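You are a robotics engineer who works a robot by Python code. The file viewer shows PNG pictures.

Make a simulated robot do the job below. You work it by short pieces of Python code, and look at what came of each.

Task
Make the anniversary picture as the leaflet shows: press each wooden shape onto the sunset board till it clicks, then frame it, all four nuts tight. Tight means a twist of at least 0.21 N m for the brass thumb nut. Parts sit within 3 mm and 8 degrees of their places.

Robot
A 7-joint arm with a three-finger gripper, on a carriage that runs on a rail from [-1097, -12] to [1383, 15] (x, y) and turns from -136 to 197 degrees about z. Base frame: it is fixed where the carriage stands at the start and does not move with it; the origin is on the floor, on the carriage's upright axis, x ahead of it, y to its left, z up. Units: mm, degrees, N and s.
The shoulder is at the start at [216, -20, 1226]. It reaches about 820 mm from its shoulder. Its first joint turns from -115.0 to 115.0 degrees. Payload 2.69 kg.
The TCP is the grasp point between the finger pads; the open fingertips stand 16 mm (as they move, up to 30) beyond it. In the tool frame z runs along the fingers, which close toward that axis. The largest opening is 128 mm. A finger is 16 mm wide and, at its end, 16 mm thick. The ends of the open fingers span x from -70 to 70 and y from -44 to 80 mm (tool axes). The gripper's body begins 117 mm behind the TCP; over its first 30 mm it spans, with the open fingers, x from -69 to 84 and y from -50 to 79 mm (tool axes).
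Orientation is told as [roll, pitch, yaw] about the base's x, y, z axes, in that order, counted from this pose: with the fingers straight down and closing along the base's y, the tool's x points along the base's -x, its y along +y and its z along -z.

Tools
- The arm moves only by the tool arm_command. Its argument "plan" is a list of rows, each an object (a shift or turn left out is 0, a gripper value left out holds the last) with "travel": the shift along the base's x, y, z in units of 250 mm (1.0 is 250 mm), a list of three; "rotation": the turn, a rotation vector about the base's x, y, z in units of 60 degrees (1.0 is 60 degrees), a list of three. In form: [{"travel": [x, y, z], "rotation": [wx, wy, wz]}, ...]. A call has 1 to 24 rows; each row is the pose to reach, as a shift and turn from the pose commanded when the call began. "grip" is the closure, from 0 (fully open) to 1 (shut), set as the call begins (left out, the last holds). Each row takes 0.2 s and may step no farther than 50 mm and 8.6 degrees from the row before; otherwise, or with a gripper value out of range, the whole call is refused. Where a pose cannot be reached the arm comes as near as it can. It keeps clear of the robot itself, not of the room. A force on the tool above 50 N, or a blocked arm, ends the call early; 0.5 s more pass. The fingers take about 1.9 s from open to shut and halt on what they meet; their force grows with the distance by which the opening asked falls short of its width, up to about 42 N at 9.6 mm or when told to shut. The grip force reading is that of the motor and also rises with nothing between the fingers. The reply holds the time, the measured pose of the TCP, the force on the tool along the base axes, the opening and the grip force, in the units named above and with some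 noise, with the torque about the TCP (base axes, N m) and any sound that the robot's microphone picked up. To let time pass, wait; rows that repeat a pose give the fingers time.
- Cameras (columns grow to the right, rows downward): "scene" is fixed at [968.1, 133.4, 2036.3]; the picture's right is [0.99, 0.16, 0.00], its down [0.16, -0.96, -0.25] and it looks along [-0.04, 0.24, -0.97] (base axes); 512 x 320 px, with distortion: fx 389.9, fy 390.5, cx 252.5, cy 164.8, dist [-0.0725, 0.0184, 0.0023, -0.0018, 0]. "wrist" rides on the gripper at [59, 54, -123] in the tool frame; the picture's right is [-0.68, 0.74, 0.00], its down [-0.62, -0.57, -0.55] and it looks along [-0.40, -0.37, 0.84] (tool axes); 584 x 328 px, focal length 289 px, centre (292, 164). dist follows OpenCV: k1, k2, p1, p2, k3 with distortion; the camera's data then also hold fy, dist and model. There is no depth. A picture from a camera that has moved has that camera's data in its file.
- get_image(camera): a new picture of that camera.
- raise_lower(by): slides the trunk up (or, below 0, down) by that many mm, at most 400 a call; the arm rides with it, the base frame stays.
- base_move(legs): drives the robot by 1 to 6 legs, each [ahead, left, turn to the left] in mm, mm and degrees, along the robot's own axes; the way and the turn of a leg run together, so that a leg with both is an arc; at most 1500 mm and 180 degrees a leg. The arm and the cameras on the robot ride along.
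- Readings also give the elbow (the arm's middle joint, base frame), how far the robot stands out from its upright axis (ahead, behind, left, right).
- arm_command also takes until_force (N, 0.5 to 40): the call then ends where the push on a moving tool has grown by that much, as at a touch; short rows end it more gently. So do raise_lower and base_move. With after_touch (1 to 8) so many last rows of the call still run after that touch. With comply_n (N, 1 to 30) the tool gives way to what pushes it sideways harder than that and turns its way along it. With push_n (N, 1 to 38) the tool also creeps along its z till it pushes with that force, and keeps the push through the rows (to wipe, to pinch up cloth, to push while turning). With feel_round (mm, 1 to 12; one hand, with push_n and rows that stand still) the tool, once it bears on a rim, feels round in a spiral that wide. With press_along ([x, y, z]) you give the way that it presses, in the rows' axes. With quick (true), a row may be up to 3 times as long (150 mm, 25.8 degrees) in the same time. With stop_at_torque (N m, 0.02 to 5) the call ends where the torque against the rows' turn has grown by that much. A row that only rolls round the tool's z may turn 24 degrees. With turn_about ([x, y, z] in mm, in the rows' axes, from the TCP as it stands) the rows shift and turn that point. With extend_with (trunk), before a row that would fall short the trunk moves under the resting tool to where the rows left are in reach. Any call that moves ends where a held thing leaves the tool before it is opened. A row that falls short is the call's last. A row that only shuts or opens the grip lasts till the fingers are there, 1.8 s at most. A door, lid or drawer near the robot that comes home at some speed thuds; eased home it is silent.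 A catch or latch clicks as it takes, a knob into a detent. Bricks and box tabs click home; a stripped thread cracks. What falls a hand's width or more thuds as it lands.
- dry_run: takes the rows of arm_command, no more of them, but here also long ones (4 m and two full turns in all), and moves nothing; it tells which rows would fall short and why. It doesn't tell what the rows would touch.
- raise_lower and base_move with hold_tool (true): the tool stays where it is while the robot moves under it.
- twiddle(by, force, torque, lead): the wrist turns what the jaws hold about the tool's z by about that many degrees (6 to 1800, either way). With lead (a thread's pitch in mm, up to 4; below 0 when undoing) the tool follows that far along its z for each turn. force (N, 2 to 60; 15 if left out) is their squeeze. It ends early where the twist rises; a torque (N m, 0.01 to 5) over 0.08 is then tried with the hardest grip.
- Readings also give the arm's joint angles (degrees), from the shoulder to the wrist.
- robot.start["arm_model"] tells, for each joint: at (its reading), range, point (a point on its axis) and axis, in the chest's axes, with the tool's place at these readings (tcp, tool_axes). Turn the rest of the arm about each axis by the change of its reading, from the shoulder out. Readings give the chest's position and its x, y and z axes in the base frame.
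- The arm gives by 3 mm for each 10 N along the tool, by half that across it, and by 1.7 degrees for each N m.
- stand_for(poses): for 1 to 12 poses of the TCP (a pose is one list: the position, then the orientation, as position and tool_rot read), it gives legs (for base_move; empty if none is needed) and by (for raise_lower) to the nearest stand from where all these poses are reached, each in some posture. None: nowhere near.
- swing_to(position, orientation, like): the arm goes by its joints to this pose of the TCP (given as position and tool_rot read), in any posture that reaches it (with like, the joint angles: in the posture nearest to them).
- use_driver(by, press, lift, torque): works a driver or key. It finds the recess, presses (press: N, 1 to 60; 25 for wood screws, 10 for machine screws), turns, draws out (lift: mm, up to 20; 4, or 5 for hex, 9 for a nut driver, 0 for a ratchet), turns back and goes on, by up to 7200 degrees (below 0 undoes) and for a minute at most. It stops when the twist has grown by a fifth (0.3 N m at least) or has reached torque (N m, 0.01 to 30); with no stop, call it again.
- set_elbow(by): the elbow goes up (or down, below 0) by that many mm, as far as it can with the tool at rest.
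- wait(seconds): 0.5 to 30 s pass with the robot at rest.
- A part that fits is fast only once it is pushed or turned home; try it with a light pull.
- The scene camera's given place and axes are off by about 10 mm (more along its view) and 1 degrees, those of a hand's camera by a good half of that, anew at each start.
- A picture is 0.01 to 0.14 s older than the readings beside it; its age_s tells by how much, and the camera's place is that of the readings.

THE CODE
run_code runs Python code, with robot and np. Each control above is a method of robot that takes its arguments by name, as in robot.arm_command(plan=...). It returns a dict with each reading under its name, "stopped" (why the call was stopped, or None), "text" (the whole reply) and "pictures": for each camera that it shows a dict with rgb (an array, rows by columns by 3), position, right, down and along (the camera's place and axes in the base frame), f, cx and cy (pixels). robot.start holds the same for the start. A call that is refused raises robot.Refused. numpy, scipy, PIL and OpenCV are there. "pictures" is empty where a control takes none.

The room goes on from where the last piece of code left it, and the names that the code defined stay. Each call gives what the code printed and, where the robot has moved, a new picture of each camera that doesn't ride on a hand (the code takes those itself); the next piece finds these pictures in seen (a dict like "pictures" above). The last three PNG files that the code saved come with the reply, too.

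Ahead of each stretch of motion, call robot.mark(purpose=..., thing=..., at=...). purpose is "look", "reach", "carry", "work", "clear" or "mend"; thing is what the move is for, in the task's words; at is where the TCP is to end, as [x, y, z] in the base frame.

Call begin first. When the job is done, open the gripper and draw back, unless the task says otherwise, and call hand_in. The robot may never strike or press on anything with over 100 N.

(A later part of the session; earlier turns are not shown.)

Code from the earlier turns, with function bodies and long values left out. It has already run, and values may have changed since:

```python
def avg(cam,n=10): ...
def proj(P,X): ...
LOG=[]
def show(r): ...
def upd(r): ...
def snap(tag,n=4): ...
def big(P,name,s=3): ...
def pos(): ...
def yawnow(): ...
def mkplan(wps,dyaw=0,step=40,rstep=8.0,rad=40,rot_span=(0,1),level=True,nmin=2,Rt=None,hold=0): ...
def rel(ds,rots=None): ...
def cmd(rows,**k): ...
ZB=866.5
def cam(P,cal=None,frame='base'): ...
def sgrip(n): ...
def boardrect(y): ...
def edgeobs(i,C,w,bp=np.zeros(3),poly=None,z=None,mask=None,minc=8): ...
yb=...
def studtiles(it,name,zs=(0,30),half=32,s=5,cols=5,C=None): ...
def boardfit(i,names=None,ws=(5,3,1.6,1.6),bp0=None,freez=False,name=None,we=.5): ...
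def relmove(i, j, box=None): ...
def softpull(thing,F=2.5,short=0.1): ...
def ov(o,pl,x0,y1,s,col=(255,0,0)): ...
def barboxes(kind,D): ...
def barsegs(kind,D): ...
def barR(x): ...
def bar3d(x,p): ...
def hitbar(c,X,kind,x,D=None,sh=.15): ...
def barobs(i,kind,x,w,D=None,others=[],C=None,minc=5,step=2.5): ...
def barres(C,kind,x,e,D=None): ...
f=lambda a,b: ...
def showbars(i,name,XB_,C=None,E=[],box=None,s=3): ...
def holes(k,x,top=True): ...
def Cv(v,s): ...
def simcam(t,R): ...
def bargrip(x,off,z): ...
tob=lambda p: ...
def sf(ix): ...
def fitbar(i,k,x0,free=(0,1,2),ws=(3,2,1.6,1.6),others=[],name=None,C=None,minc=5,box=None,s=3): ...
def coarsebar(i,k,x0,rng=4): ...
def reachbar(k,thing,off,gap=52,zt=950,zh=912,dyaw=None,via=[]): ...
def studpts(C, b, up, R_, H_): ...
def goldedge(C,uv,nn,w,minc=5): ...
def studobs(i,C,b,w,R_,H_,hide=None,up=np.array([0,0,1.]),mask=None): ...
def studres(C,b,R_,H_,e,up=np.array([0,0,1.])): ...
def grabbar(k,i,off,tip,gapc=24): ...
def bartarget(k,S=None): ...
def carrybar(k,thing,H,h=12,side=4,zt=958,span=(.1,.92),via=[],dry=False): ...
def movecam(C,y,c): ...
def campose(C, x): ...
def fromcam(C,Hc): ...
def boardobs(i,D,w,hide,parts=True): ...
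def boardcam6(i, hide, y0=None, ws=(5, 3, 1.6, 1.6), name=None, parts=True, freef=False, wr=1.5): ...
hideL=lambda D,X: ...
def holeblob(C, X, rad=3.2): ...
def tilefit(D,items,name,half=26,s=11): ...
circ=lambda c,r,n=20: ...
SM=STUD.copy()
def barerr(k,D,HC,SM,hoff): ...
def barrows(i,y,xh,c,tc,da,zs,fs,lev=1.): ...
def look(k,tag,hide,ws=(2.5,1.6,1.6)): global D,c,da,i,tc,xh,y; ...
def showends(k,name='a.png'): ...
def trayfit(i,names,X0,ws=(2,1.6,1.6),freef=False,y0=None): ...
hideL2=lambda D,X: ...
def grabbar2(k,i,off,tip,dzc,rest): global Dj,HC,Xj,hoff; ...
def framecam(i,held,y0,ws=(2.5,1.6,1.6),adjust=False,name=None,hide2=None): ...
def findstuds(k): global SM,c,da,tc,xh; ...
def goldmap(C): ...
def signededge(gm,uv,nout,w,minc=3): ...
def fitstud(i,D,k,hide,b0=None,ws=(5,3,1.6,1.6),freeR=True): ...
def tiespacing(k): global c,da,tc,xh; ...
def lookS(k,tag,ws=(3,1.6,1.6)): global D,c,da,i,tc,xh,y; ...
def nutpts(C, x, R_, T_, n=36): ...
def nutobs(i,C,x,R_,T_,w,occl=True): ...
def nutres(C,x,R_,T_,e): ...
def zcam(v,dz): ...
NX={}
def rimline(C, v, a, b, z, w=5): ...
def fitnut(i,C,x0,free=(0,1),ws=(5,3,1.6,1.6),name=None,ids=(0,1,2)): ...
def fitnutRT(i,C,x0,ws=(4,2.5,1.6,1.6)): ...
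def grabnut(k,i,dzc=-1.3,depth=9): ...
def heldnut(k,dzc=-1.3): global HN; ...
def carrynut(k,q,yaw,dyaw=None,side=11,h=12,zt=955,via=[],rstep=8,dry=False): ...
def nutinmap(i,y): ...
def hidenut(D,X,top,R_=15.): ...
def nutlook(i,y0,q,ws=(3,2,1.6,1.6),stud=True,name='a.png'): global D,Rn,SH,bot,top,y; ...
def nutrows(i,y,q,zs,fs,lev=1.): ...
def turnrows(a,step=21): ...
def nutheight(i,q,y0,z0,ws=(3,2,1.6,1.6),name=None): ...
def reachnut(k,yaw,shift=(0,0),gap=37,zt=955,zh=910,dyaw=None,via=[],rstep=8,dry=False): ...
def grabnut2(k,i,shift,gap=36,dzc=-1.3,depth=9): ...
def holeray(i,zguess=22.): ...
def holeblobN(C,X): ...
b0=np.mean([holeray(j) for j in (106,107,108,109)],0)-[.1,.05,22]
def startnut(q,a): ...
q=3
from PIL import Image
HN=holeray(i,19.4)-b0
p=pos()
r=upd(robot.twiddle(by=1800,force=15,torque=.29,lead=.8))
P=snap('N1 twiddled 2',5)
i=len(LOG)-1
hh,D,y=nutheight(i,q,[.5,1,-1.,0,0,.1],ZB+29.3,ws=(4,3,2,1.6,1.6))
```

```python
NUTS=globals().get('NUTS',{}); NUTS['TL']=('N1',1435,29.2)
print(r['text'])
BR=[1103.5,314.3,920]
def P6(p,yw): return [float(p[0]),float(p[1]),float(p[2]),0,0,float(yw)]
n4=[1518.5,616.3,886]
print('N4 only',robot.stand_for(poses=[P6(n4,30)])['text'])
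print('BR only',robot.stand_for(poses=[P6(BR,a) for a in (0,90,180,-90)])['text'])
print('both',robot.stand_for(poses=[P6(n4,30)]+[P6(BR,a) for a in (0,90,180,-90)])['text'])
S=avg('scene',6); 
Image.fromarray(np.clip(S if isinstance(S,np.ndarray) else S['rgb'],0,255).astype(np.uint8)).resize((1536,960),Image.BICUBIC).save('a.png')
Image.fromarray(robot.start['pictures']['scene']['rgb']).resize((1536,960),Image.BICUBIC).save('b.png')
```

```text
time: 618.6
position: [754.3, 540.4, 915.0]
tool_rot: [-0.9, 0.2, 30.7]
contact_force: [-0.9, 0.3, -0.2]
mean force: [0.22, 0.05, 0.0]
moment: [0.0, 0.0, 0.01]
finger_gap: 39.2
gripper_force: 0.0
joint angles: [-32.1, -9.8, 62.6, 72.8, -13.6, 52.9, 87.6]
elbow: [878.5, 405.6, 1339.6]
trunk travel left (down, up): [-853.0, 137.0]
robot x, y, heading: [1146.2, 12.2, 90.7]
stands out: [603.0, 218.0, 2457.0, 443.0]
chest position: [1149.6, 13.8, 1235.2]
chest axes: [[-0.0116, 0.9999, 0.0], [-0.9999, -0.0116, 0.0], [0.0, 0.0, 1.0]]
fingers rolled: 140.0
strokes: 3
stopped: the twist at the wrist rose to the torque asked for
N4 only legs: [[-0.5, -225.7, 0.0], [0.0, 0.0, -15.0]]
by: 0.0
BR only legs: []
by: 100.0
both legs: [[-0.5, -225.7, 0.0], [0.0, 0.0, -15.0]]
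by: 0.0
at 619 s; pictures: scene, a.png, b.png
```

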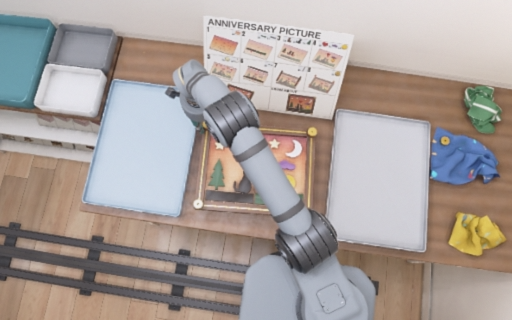

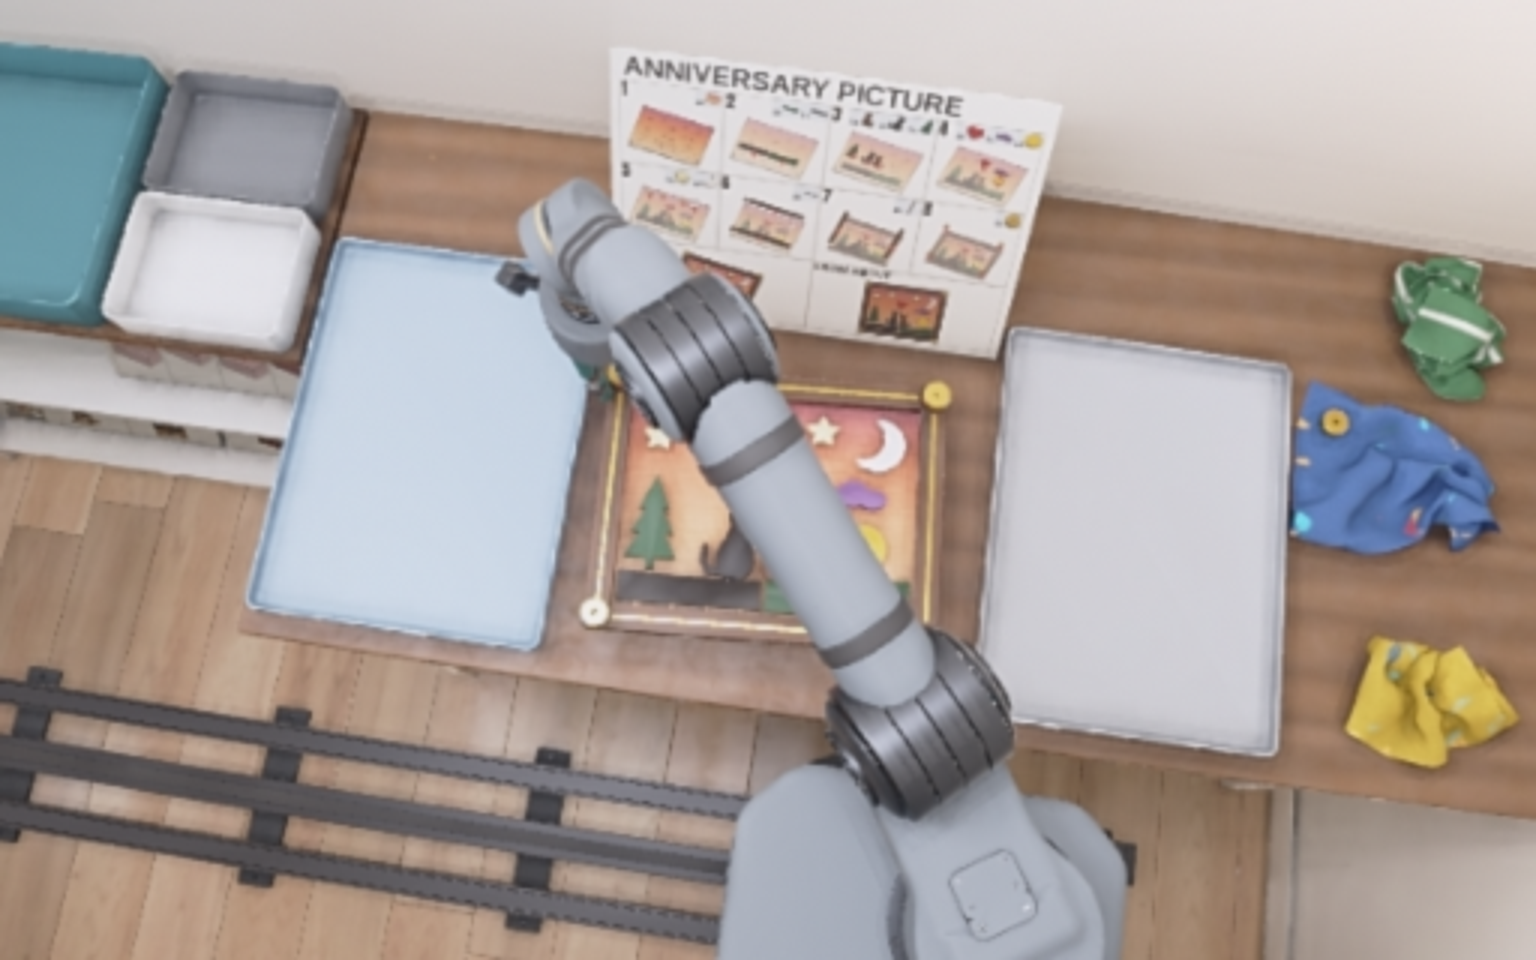

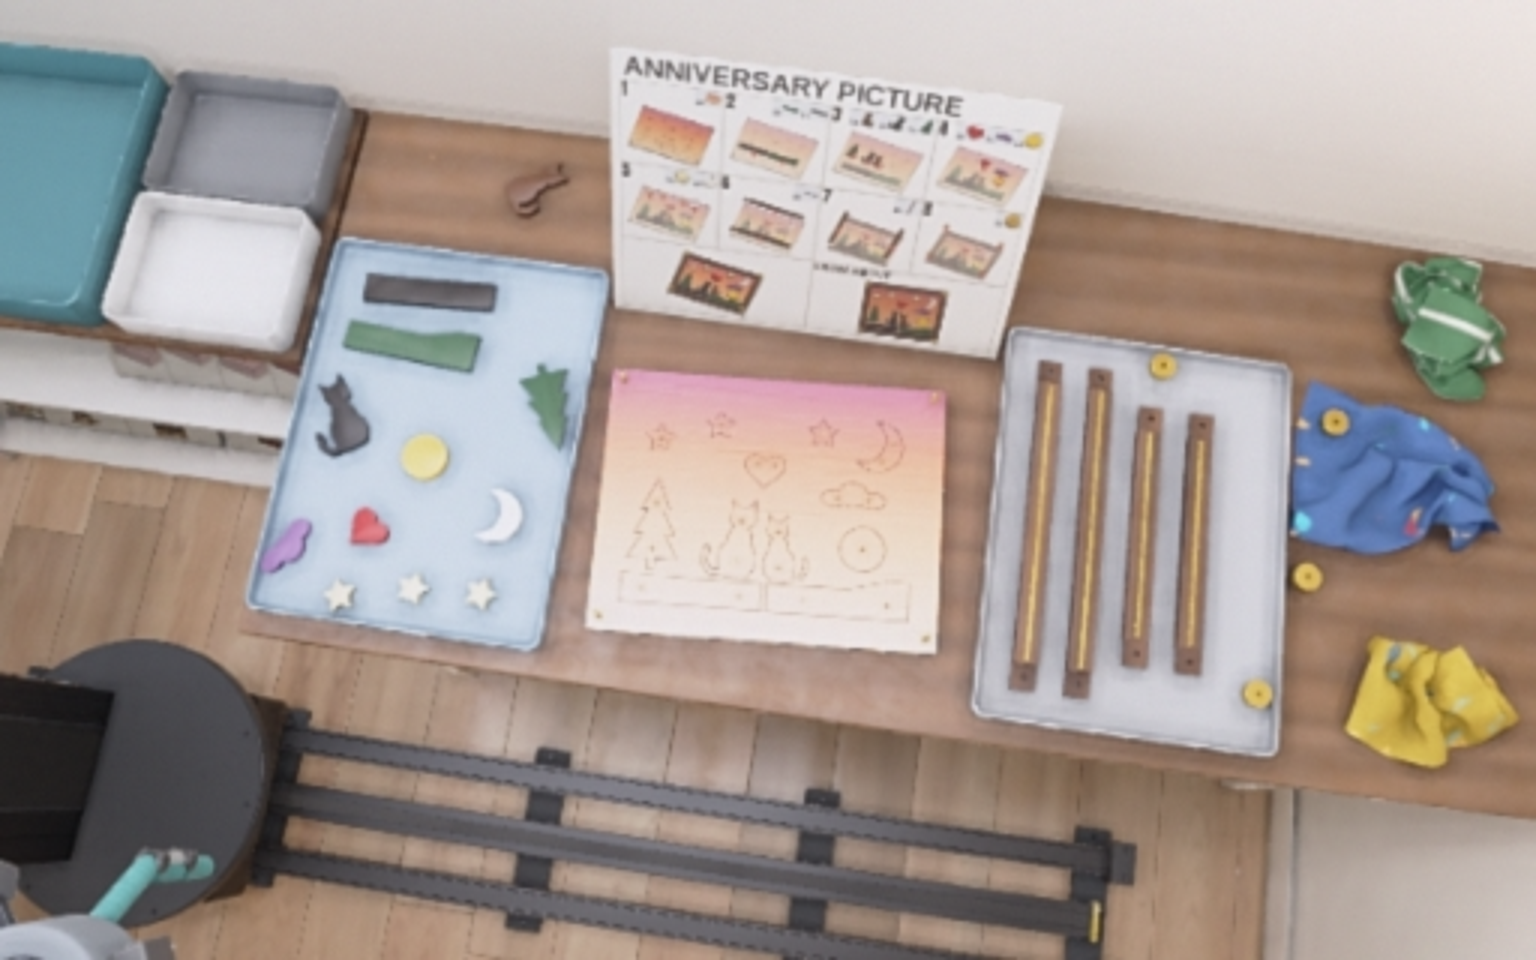

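```python
def dr(wps,dyaws):
    p=pos(); rows=rel([np.array(w)-p for w in wps],[[0,0,a] for a in dyaws]); return robot.dry_run(plan=rows)['text']
p=pos()
print('from here N4:',dr([[p[0],p[1],960],[1150,530,960],[1518.5,616.3,930],[1518.5,616.3,886]],[0,0,0,0]))
for sx in (180,226):
  for yN in (30,90,140):
    d=yN-30.7
    wps=[[p[0],p[1],960],[1000,530,960],[1518.5-sx,614,930],[1518.5-sx,614,886],[1518.5-sx,614,950],[1103.5-sx,312,950],[1103.5-sx,312,915],[1103.5-sx,312,915],[1103.5-sx,312,915]]
    print(sx,yN,dr(wps,[0,d/2,d,d,d,130,130,30,-75]))
for sx in (226,):
    print(robot.stand_for(poses=[P6([1518.5-sx,614,886],30)])['text'], robot.stand_for(poses=[P6([1103.5-sx,312,915],a) for a in (0,90,180,-90)])['text'])
```

```text
from here N4: every row is in reach
180 30 every row is in reach
180 90 every row is in reach
180 140 every row is in reach
226 30 every row is in reach
226 90 every row is in reach
226 140 every row is in reach
legs: [[0.0, 0.0, -15.0]]
by: 0.0 legs: []
by: 0.0
at 619 s; pictures: scene
```

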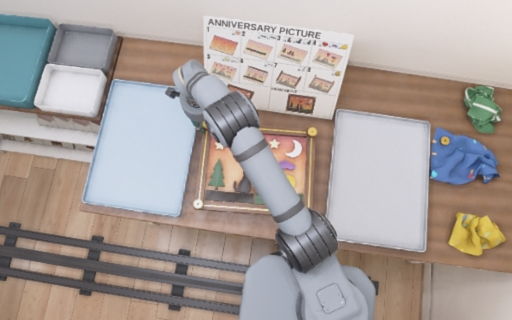

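```python
p=pos(); robot.mark(purpose='clear',thing='brass thumb nut',at=[p[0]+8,p[1]-12,p[2]+50])
cmd(mkplan([p+[0,0,30],p+[8,-12,50]],0,step=22,rad=12,level=True))
robot.mark(purpose='reach',thing='brass thumb nut',at=[1518.5,616.3,886])
r=upd(robot.base_move(legs=[[-.4,-200,0]])); show(r); print(r['robot x, y, heading'])
P=snap('after base move',5); big(P,'b.png',3)
```

```text
t=619.8 pos [764.0, 528.3, 966.4] rot [-0.2, 0.0, 30.9] F [0.5, -0.2, 0.3] M [0.0, 0.0, 0.02] gap 39.2 gf 0.0 q [-31.5, -11.0, 52.7, 81.0, -14.4, 54.1, 88.1]  
   >> joints allow a turn about the tool's z of: [90.0, -260.0]
t=621.8 pos [963.1, 531.1, 965.4] rot [-0.3, -0.1, 30.7] F [0.5, 0.2, -0.1] M [0.0, 0.06, 0.0] gap 39.2 gf 0.1 q [-31.6, -10.9, 52.9, 80.7, -14.5, 54.4, 88.0]  
[1344.1, 14.0, 90.8]
snap 131 after base move [ 883.8  547.  1089.7] [0. 0. 0.]
at 622 s; pictures: scene, b.png
```

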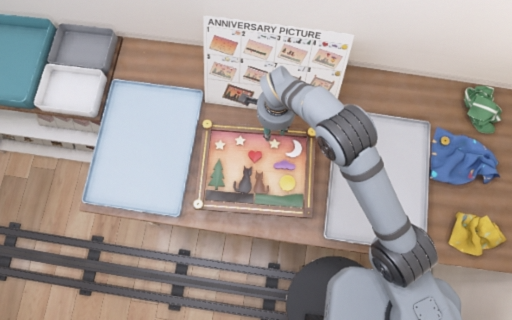

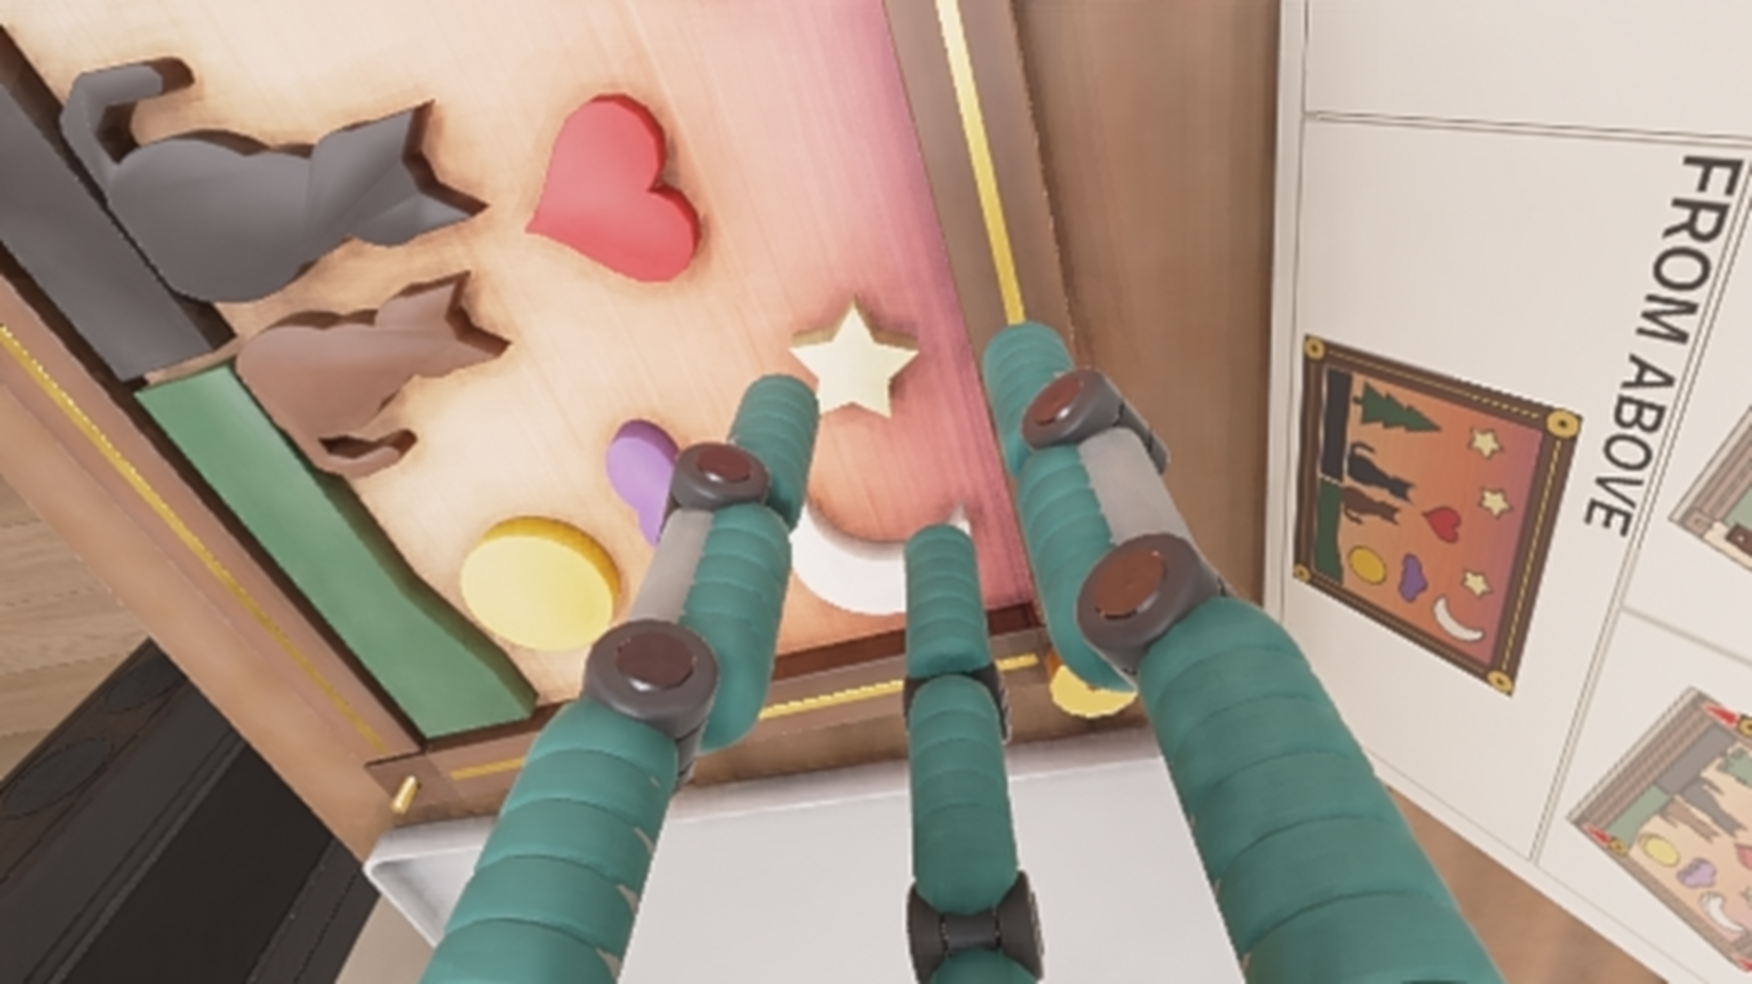

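```python
D,yb=framecam(131,None,[.5,1,-1.,0,0,.1],ws=(8,5,3,2,1.6),wr=6,wz=.6)
vis=[]
for k in range(len(LOG)):
    C=cam(k); X=NX['N4'][:3]; 
    if (X-C['position'])@C['along']<50: continue
    uv=proj(C,X)[0]
    if 10<uv[0]<574 and 10<uv[1]<318: vis.append((k,LOG[k]['tag'],uv.round(),round(float(np.linalg.norm(X-C['position'])))))
for v in vis: print(v)
big(LOG[105],'b.png',3)
```

```text
Traceback (most recent call last):
  File "code203", line 1, in <module>
    D,yb=framecam(131,None,[.5,1,-1.,0,0,.1],ws=(8,5,3,2,1.6),wr=6,wz=.6)
         ~~~~~~~~^^^^^^^^^^^^^^^^^^^^^^^^^^^^^^^^^^^^^^^^^^^^^^^^^^^^^^^^
  File "code131", line 37, in boardobs
    p,n,_=resamp(BR,3,4); add(p,n,ZB,16,6)
          ~~~~~~^^^^^^^^
  File "code15", line 30, in resamp
    pts.append(a+t*(b-a)); nn.append([d[1],-d[0]]); ix.append((k,t))
                                      ~^^^
IndexError: invalid index to scalar variable.
at 622 s; pictures: none, as the robot has not moved
```

```python
import linecache,re
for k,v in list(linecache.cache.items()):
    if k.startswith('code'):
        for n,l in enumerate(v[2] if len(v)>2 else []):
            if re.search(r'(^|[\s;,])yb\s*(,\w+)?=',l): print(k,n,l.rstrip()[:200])
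print(yb); BR=boardrect(yb); print(BR)
D,y130=framecam(130,None,[0,-.5,-1.,0,0,.2],ws=(3,2,1.6,1.6),hide2=lambda D,X:hidenut(D,X,np.r_[SM[3],ZB+29.3]),wr=6,wz=.6)
D,y131=framecam(131,None,[.5,1,-1.,0,0,.1],ws=(8,5,3,2,1.6),wr=6,wz=.6)
vis=[]
for k in range(len(LOG)):
    C=cam(k); X=NX['N4'][:3]; 
    if (X-C['position'])@C['along']<50: continue
    uv=proj(C,X)[0]
    if 10<uv[0]<574 and 10<uv[1]<318: vis.append((k,LOG[k]['tag'],uv.round(),round(float(np.linalg.norm(X-C['position'])))))
for v in vis: print(v)
big(LOG[105],'b.png',3)
```

```text
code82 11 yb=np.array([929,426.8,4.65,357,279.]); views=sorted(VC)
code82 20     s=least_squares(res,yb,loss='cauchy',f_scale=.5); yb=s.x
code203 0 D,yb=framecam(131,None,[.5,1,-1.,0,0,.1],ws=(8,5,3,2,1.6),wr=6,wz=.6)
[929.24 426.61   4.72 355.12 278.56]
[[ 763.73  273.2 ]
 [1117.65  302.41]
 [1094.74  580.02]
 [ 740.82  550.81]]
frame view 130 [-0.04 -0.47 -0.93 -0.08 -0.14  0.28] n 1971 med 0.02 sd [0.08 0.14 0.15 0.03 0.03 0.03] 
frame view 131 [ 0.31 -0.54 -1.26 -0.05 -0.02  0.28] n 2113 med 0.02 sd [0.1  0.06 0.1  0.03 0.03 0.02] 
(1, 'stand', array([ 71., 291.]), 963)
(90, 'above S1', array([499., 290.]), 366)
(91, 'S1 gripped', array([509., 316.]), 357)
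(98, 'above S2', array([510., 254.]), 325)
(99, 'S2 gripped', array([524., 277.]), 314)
at 622 s; pictures: b.png
```

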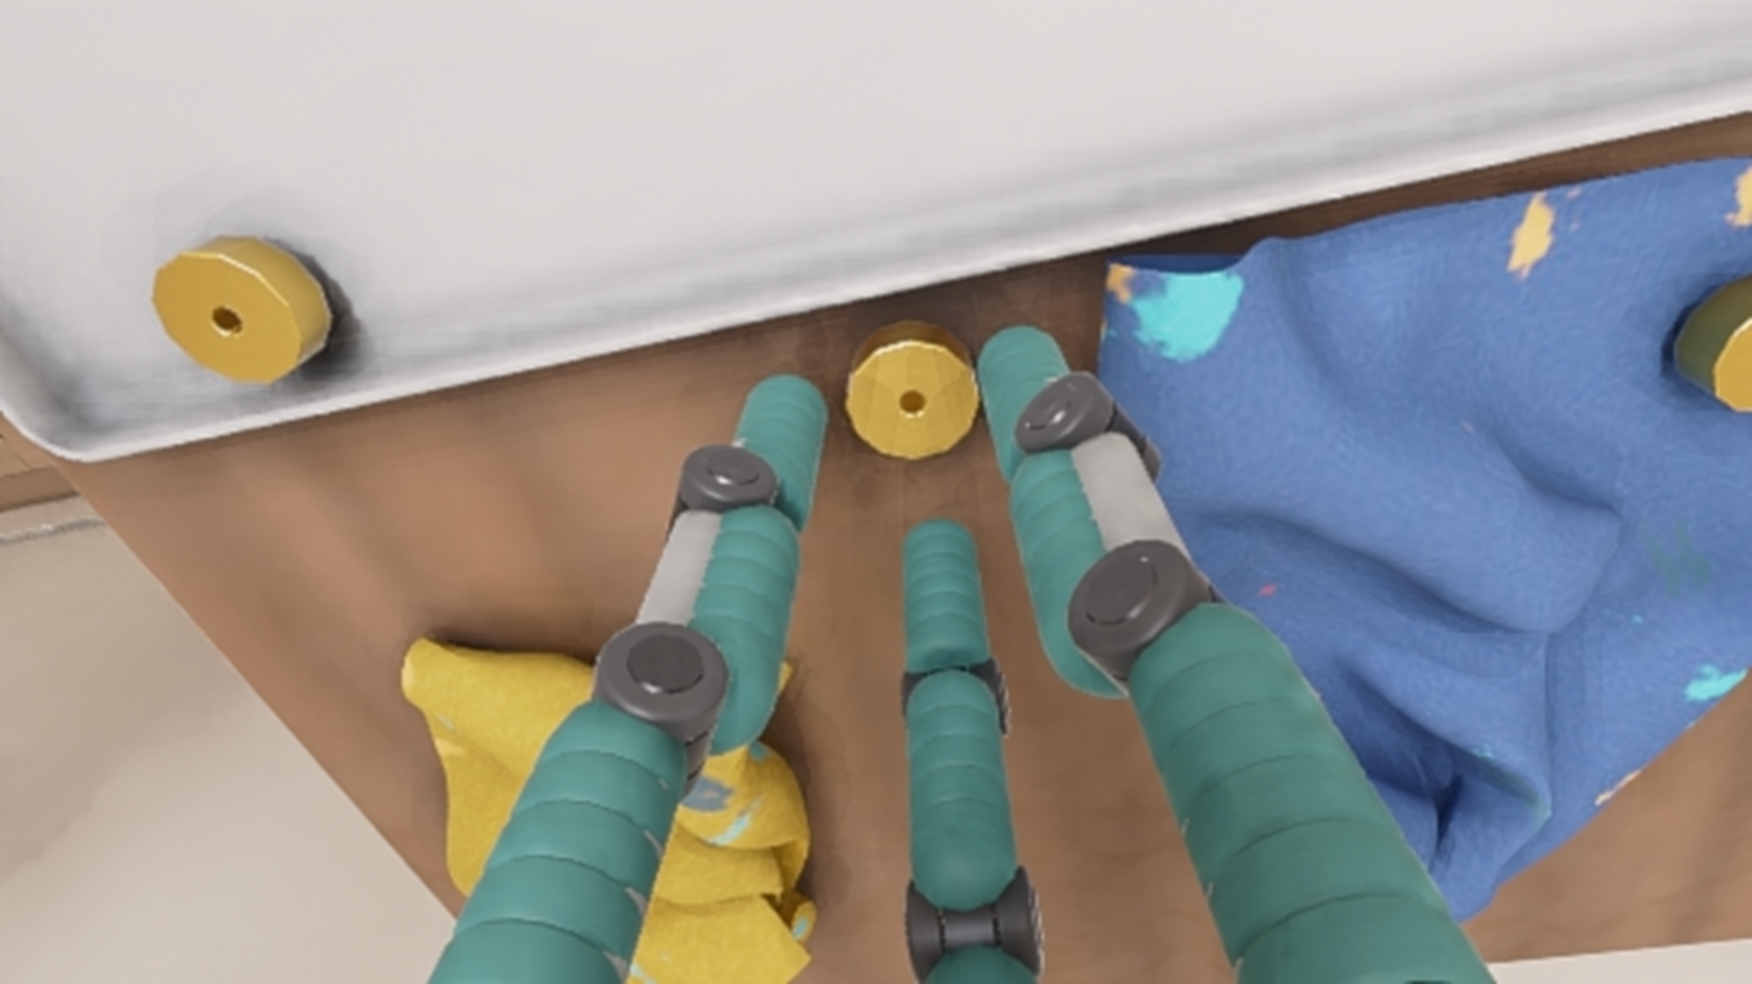

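```python
T=NX['N4'][:2]; p=pos(); dy=150-yawnow()
rows=mkplan([[1150,545,962],[T[0]-10,T[1]-2,955],[T[0],T[1],912]],dy,step=46,rad=40,rot_span=(0,.95),hold=1,rstep=8)
txt=robot.dry_run(plan=rows)['text']; print(len(rows),txt)
if 'every row' in txt:
    robot.mark(purpose='reach',thing='brass thumb nut',at=[T[0],T[1],887])
    cmd(rows); P=snap('above N4',5); i=len(LOG)-1; big(P,'b.png',3)
    x=fitnut(i,zcam(i,-1.2),NX['N4'],name='a.png')
    x2=fitnut(i,zcam(i,-1.2),x,free=(0,1,2),ws=(2,1.6))
```

```text
19 every row is in reach
t=626.0 pos [1518.7, 616.0, 911.8] rot [0.2, -0.1, 150.0] F [0.0, 0.6, 0.2] M [-0.03, 0.01, -0.04] gap 39.2 gf 0.1 q [28.3, -14.0, 55.8, 91.3, -9.7, 38.4, -83.7]  
   >> joints allow a turn about the tool's z of: [270.0, -90.0]
snap 132 above N4 [1544.5  538.3 1034.7] [0. 0. 0.]
nut [1517.74  615.36  865.4     0.      0.  ] n [22 16  8] med 0.31 hole off [ 0.03 -0.25]
nut [1517.48  615.88  864.3     0.      0.  ] n [22 16  8] med 0.25 hole off [ 0.08 -0.23]
at 626 s; pictures: scene, b.png, a.png
```

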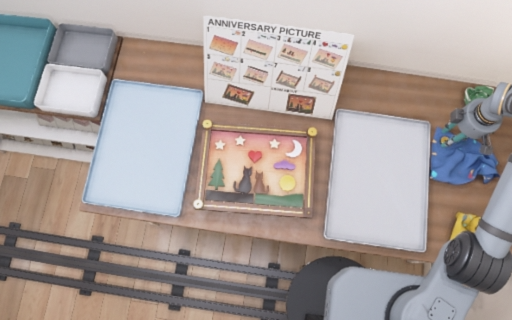

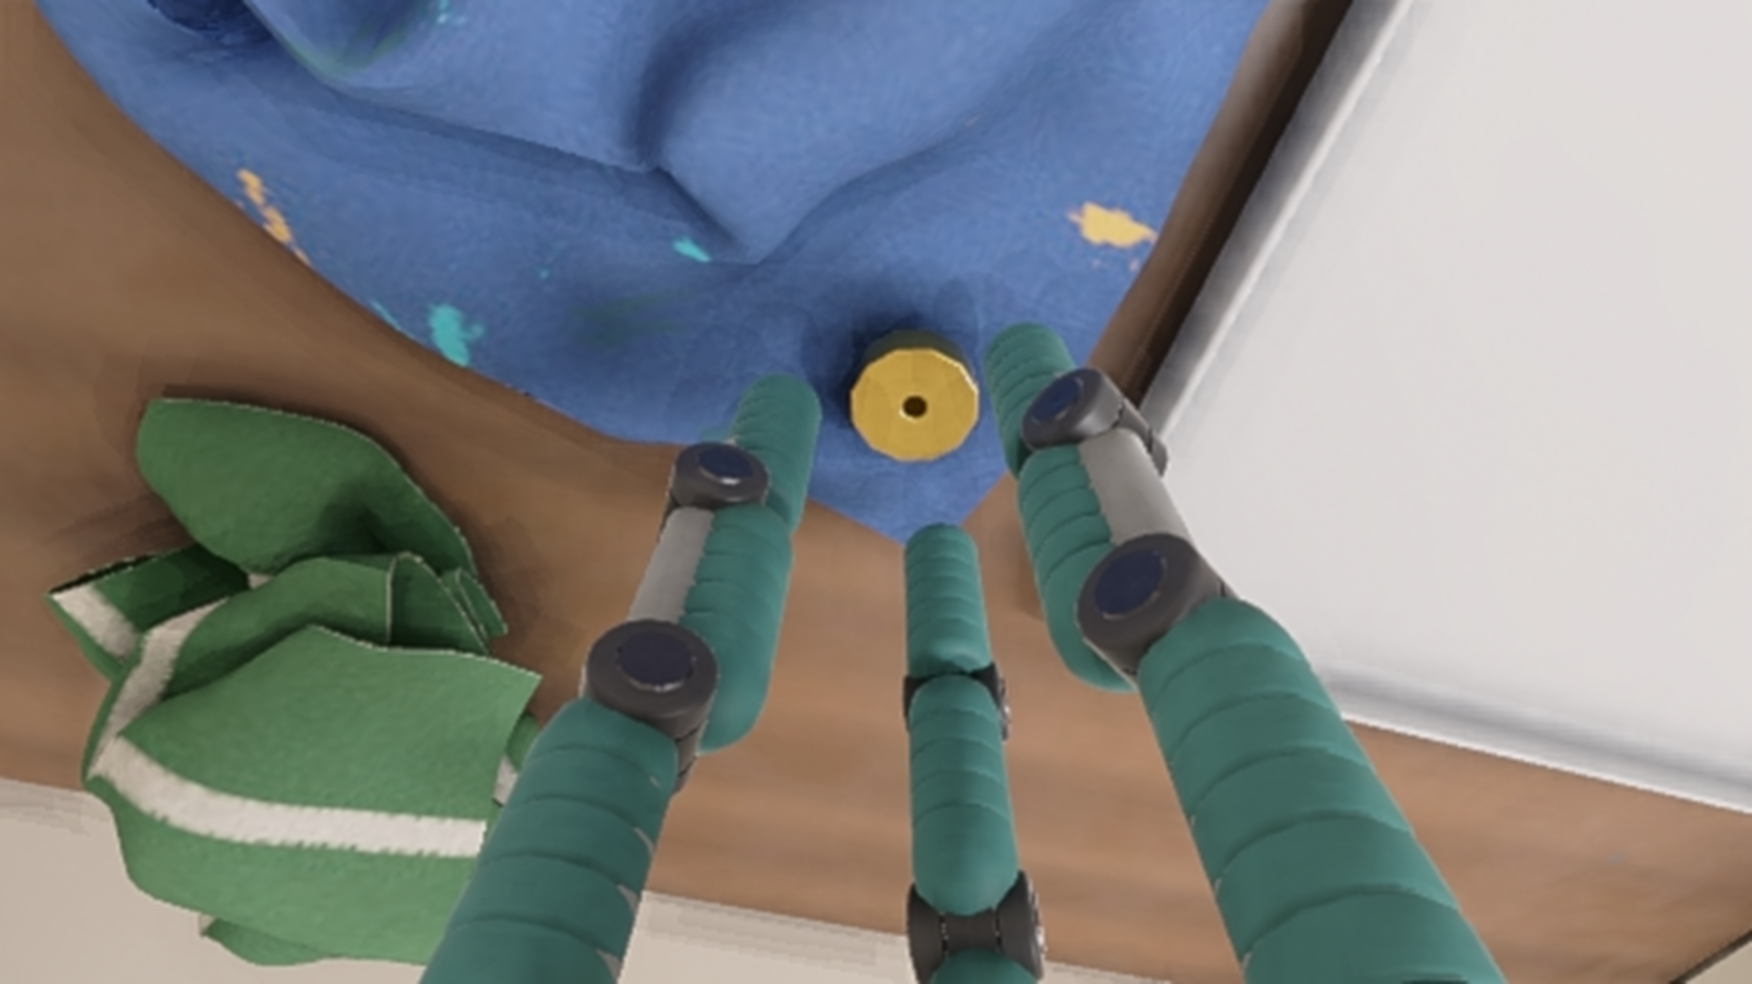

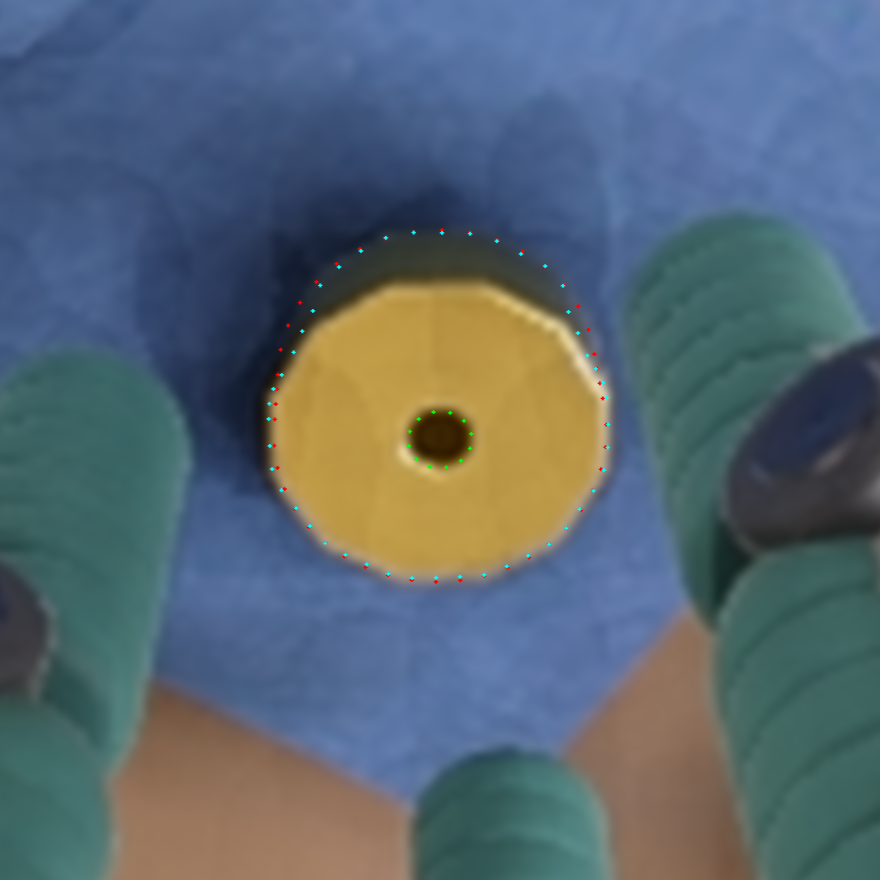

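```python
def rayof(k,X):
    C=zcam(k,-1.2); hb=holeblobN(C,X); hb=holeblobN(C,hb); v=hb-C['position']; return C['position'],v/np.linalg.norm(v)
A=np.zeros((3,3)); b=np.zeros(3)
for k in (98,99,132):
    o,v=rayof(k,NX['N4'][:3]); M=np.eye(3)-np.outer(v,v); A+=M; b+=M@o
print('triangulated',np.linalg.solve(A,b))
NX['N4']=x.copy()
h=grabnut2('N4',i,(0,0),gap=36,depth=8.5)
```

```text
triangulated [1517.83  615.05  866.08]
[ -0.78  -0.01 -23.25]
t=627.5 pos [1518.0, 616.2, 888.2] rot [0.2, -0.1, 150.0] F [0.6, -0.9, 0.2] M [-0.03, 0.02, -0.02] gap 36.4 gf 0.0 q [28.1, -13.8, 59.4, 90.2, -8.9, 35.4, -82.9]  
   >> joints allow a turn about the tool's z of: [270.0, -90.0]
t=628.4 pos [1518.0, 616.0, 888.3] rot [0.2, -0.1, 150.0] F [0.8, -0.1, -0.6] M [0.04, 0.02, -0.02] gap 27.0 gf 41.9 q [28.1, -13.8, 59.4, 90.2, -8.9, 35.4, -82.9]  
   >> mean force: [-0.38, 0.22, 0.05]
   >> joints allow a turn about the tool's z of: [270.0, -90.0]
snap 133 N4 gripped [1542.7  537.4 1011.1] [0. 0. 0.]
nut [1515.58  618.95  865.4     0.      0.  ] n [ 2 10  0] med 0.32 hole off [ 0.44 -0.48]
nut top centre in hand [-2.88 -2.58 21.15] world offset [-1.28  3.6 ]
at 628 s; pictures: scene, b.png, a.png
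```

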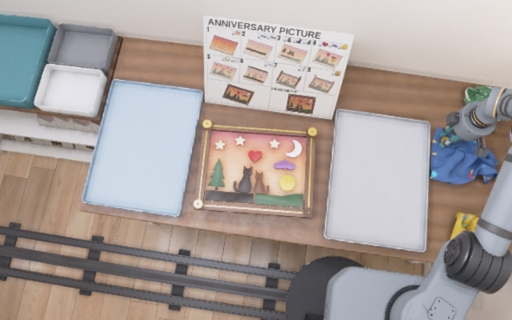

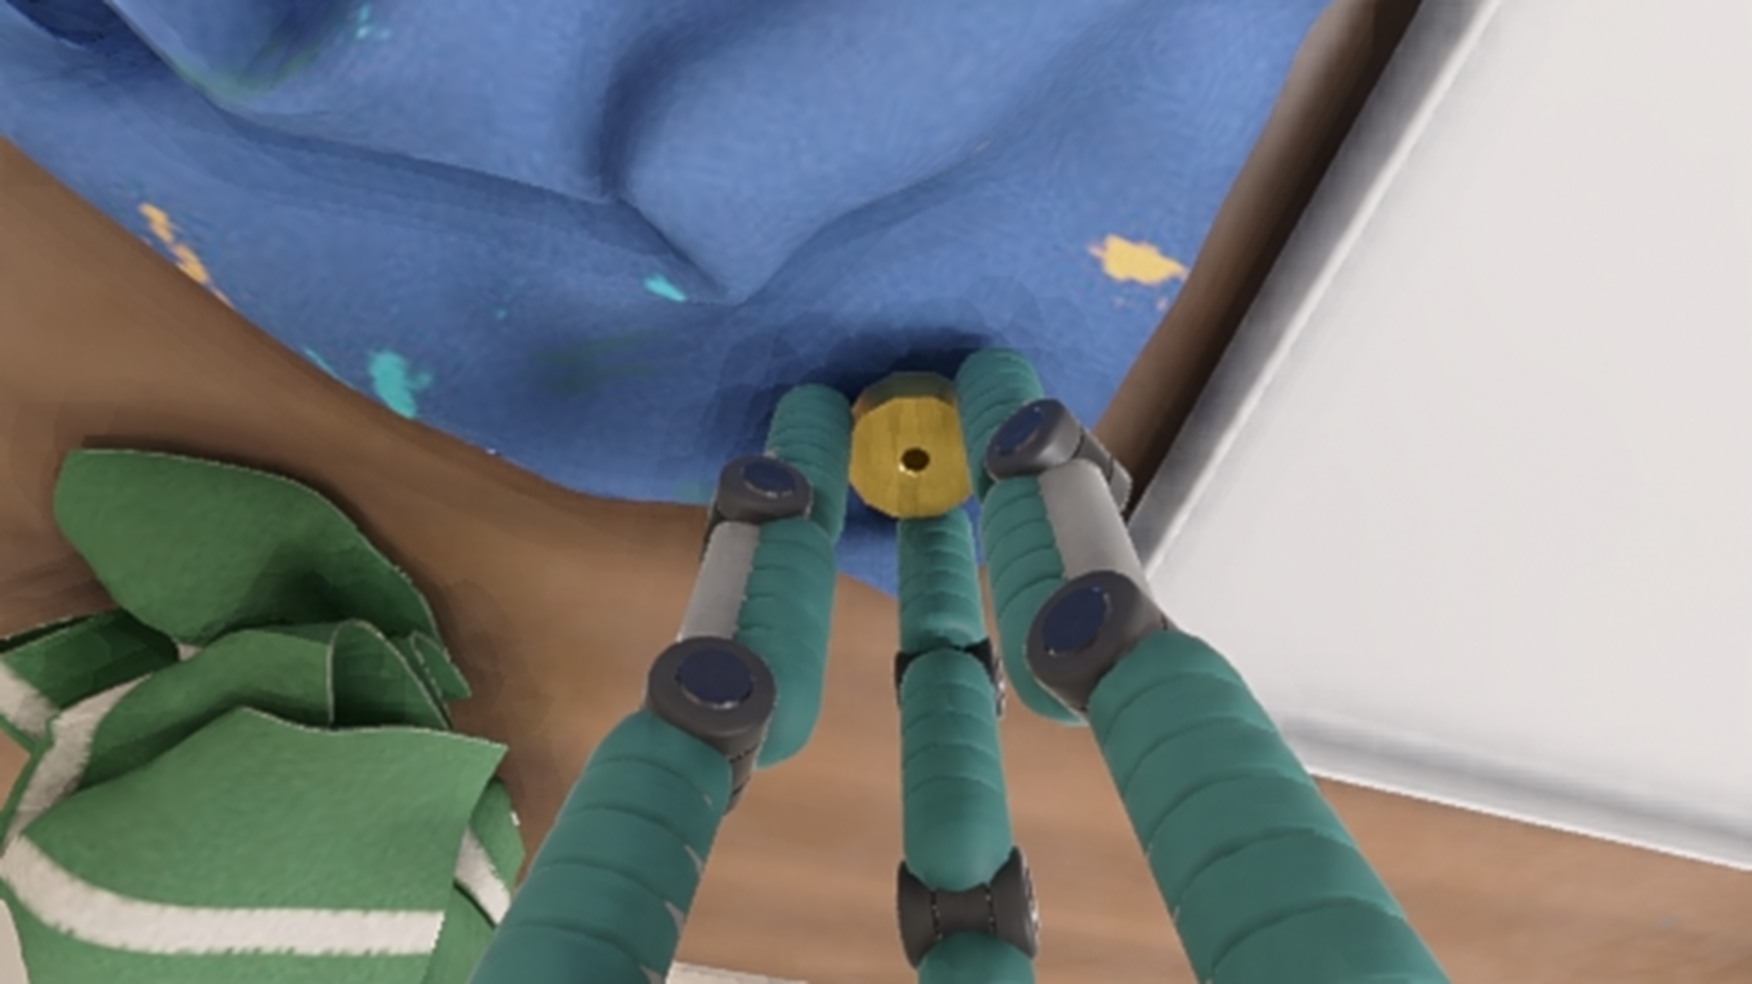

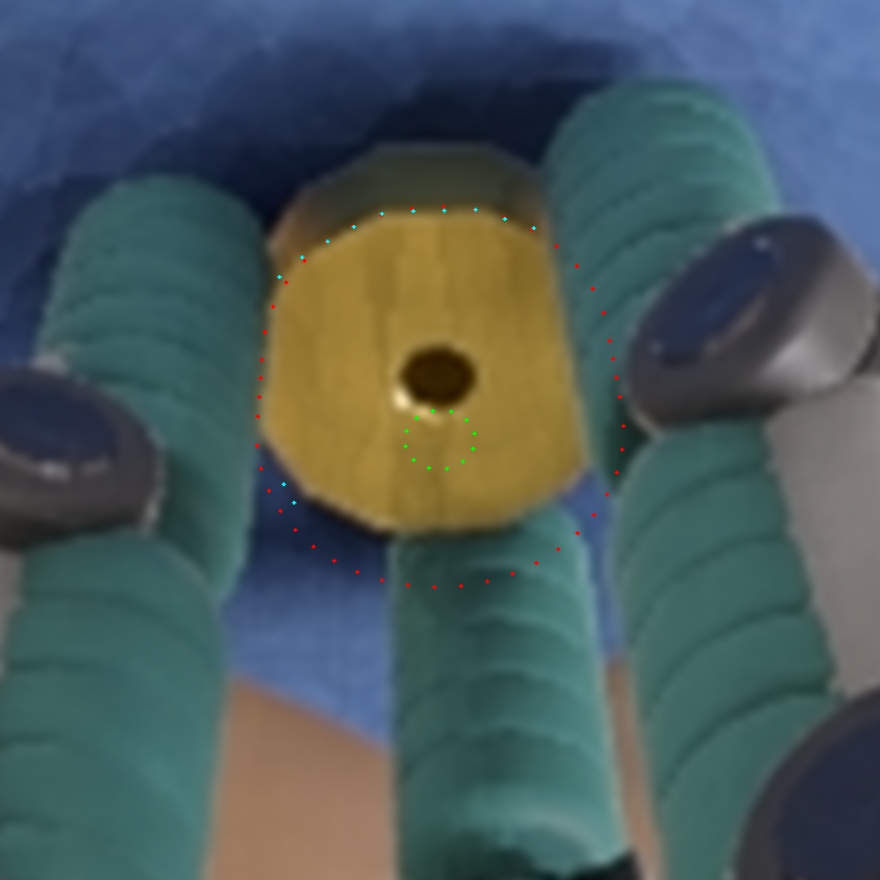

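```python
def centredHN(i):
    h1=holeray(i,20.)-b0; h2=holeray(i,23.)-b0; u=np.array([59,54])/np.hypot(59,54); s=-(h1[:2]@u)/((h2-h1)[:2]@u); return h1+s*(h2-h1)
print(holeray(133,22.)-b0, centredHN(133), 'N1:',centredHN(126),'N2',centredHN(116),'N3',centredHN(108))
HN=centredHN(133); q=1
i=carrynut('N4',1,175,dry=True)
```

```text
[ 0.07  0.   22.  ] [ 0.03 -0.03 22.09] N1: [ 0.49 -0.53 19.34] N2 [ 0.54 -0.59 20.54] N3 [ 0.01 -0.01 22.19]
to [1095.79  322.03  940.19] 175 25.0 16 every row is in reach
at 628 s; pictures: scene
```

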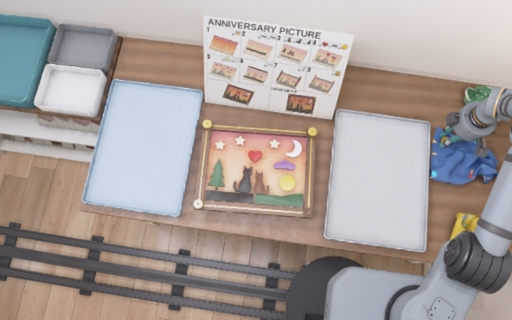

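```python
i=carrynut('N4',1,178,h=14)
HN=centredHN(i); print(HN)
nutlook(i,[.3,-.5,-1.3,0,0,.28],q,ws=(4,3,2,1.6,1.6))
```

```text
to [1095.38  321.63  942.19] 178 28.0 16 every row is in reach
t=631.8 pos [1094.5, 321.3, 943.1] rot [-0.2, 0.2, 178.1] F [-0.9, -0.3, -0.9] M [-0.02, 0.0, -0.01] gap 27.0 gf 41.6 q [5.7, -76.8, 37.0, 131.0, -4.3, 14.1, -19.2]  
   >> joints allow a turn about the tool's z of: [190.0, -150.0]
snap 134 N4 over stud [1150.9  263.8 1066.8] [0. 0. 0.]
[ 0.09 -0.1  21.91]
frame view 134 [ 1.97  2.69 -2.09  0.2   0.09  0.37] n 1858 med 0.04 sd [0.09 0.08 0.16 0.03 0.04 0.03] 
stud 1 [1104.26  314.92    2.56] off [0.25 0.29] n [8 0 5] med 0.05
moved [0.25 0.04]
hole in hand off [ 0.14 -0.45] | nut bottom - stud [-8.55  8.29] above tip 14.24 tilt [ 0.24 -0.14]
at 632 s; pictures: scene, b.png, a.png
```

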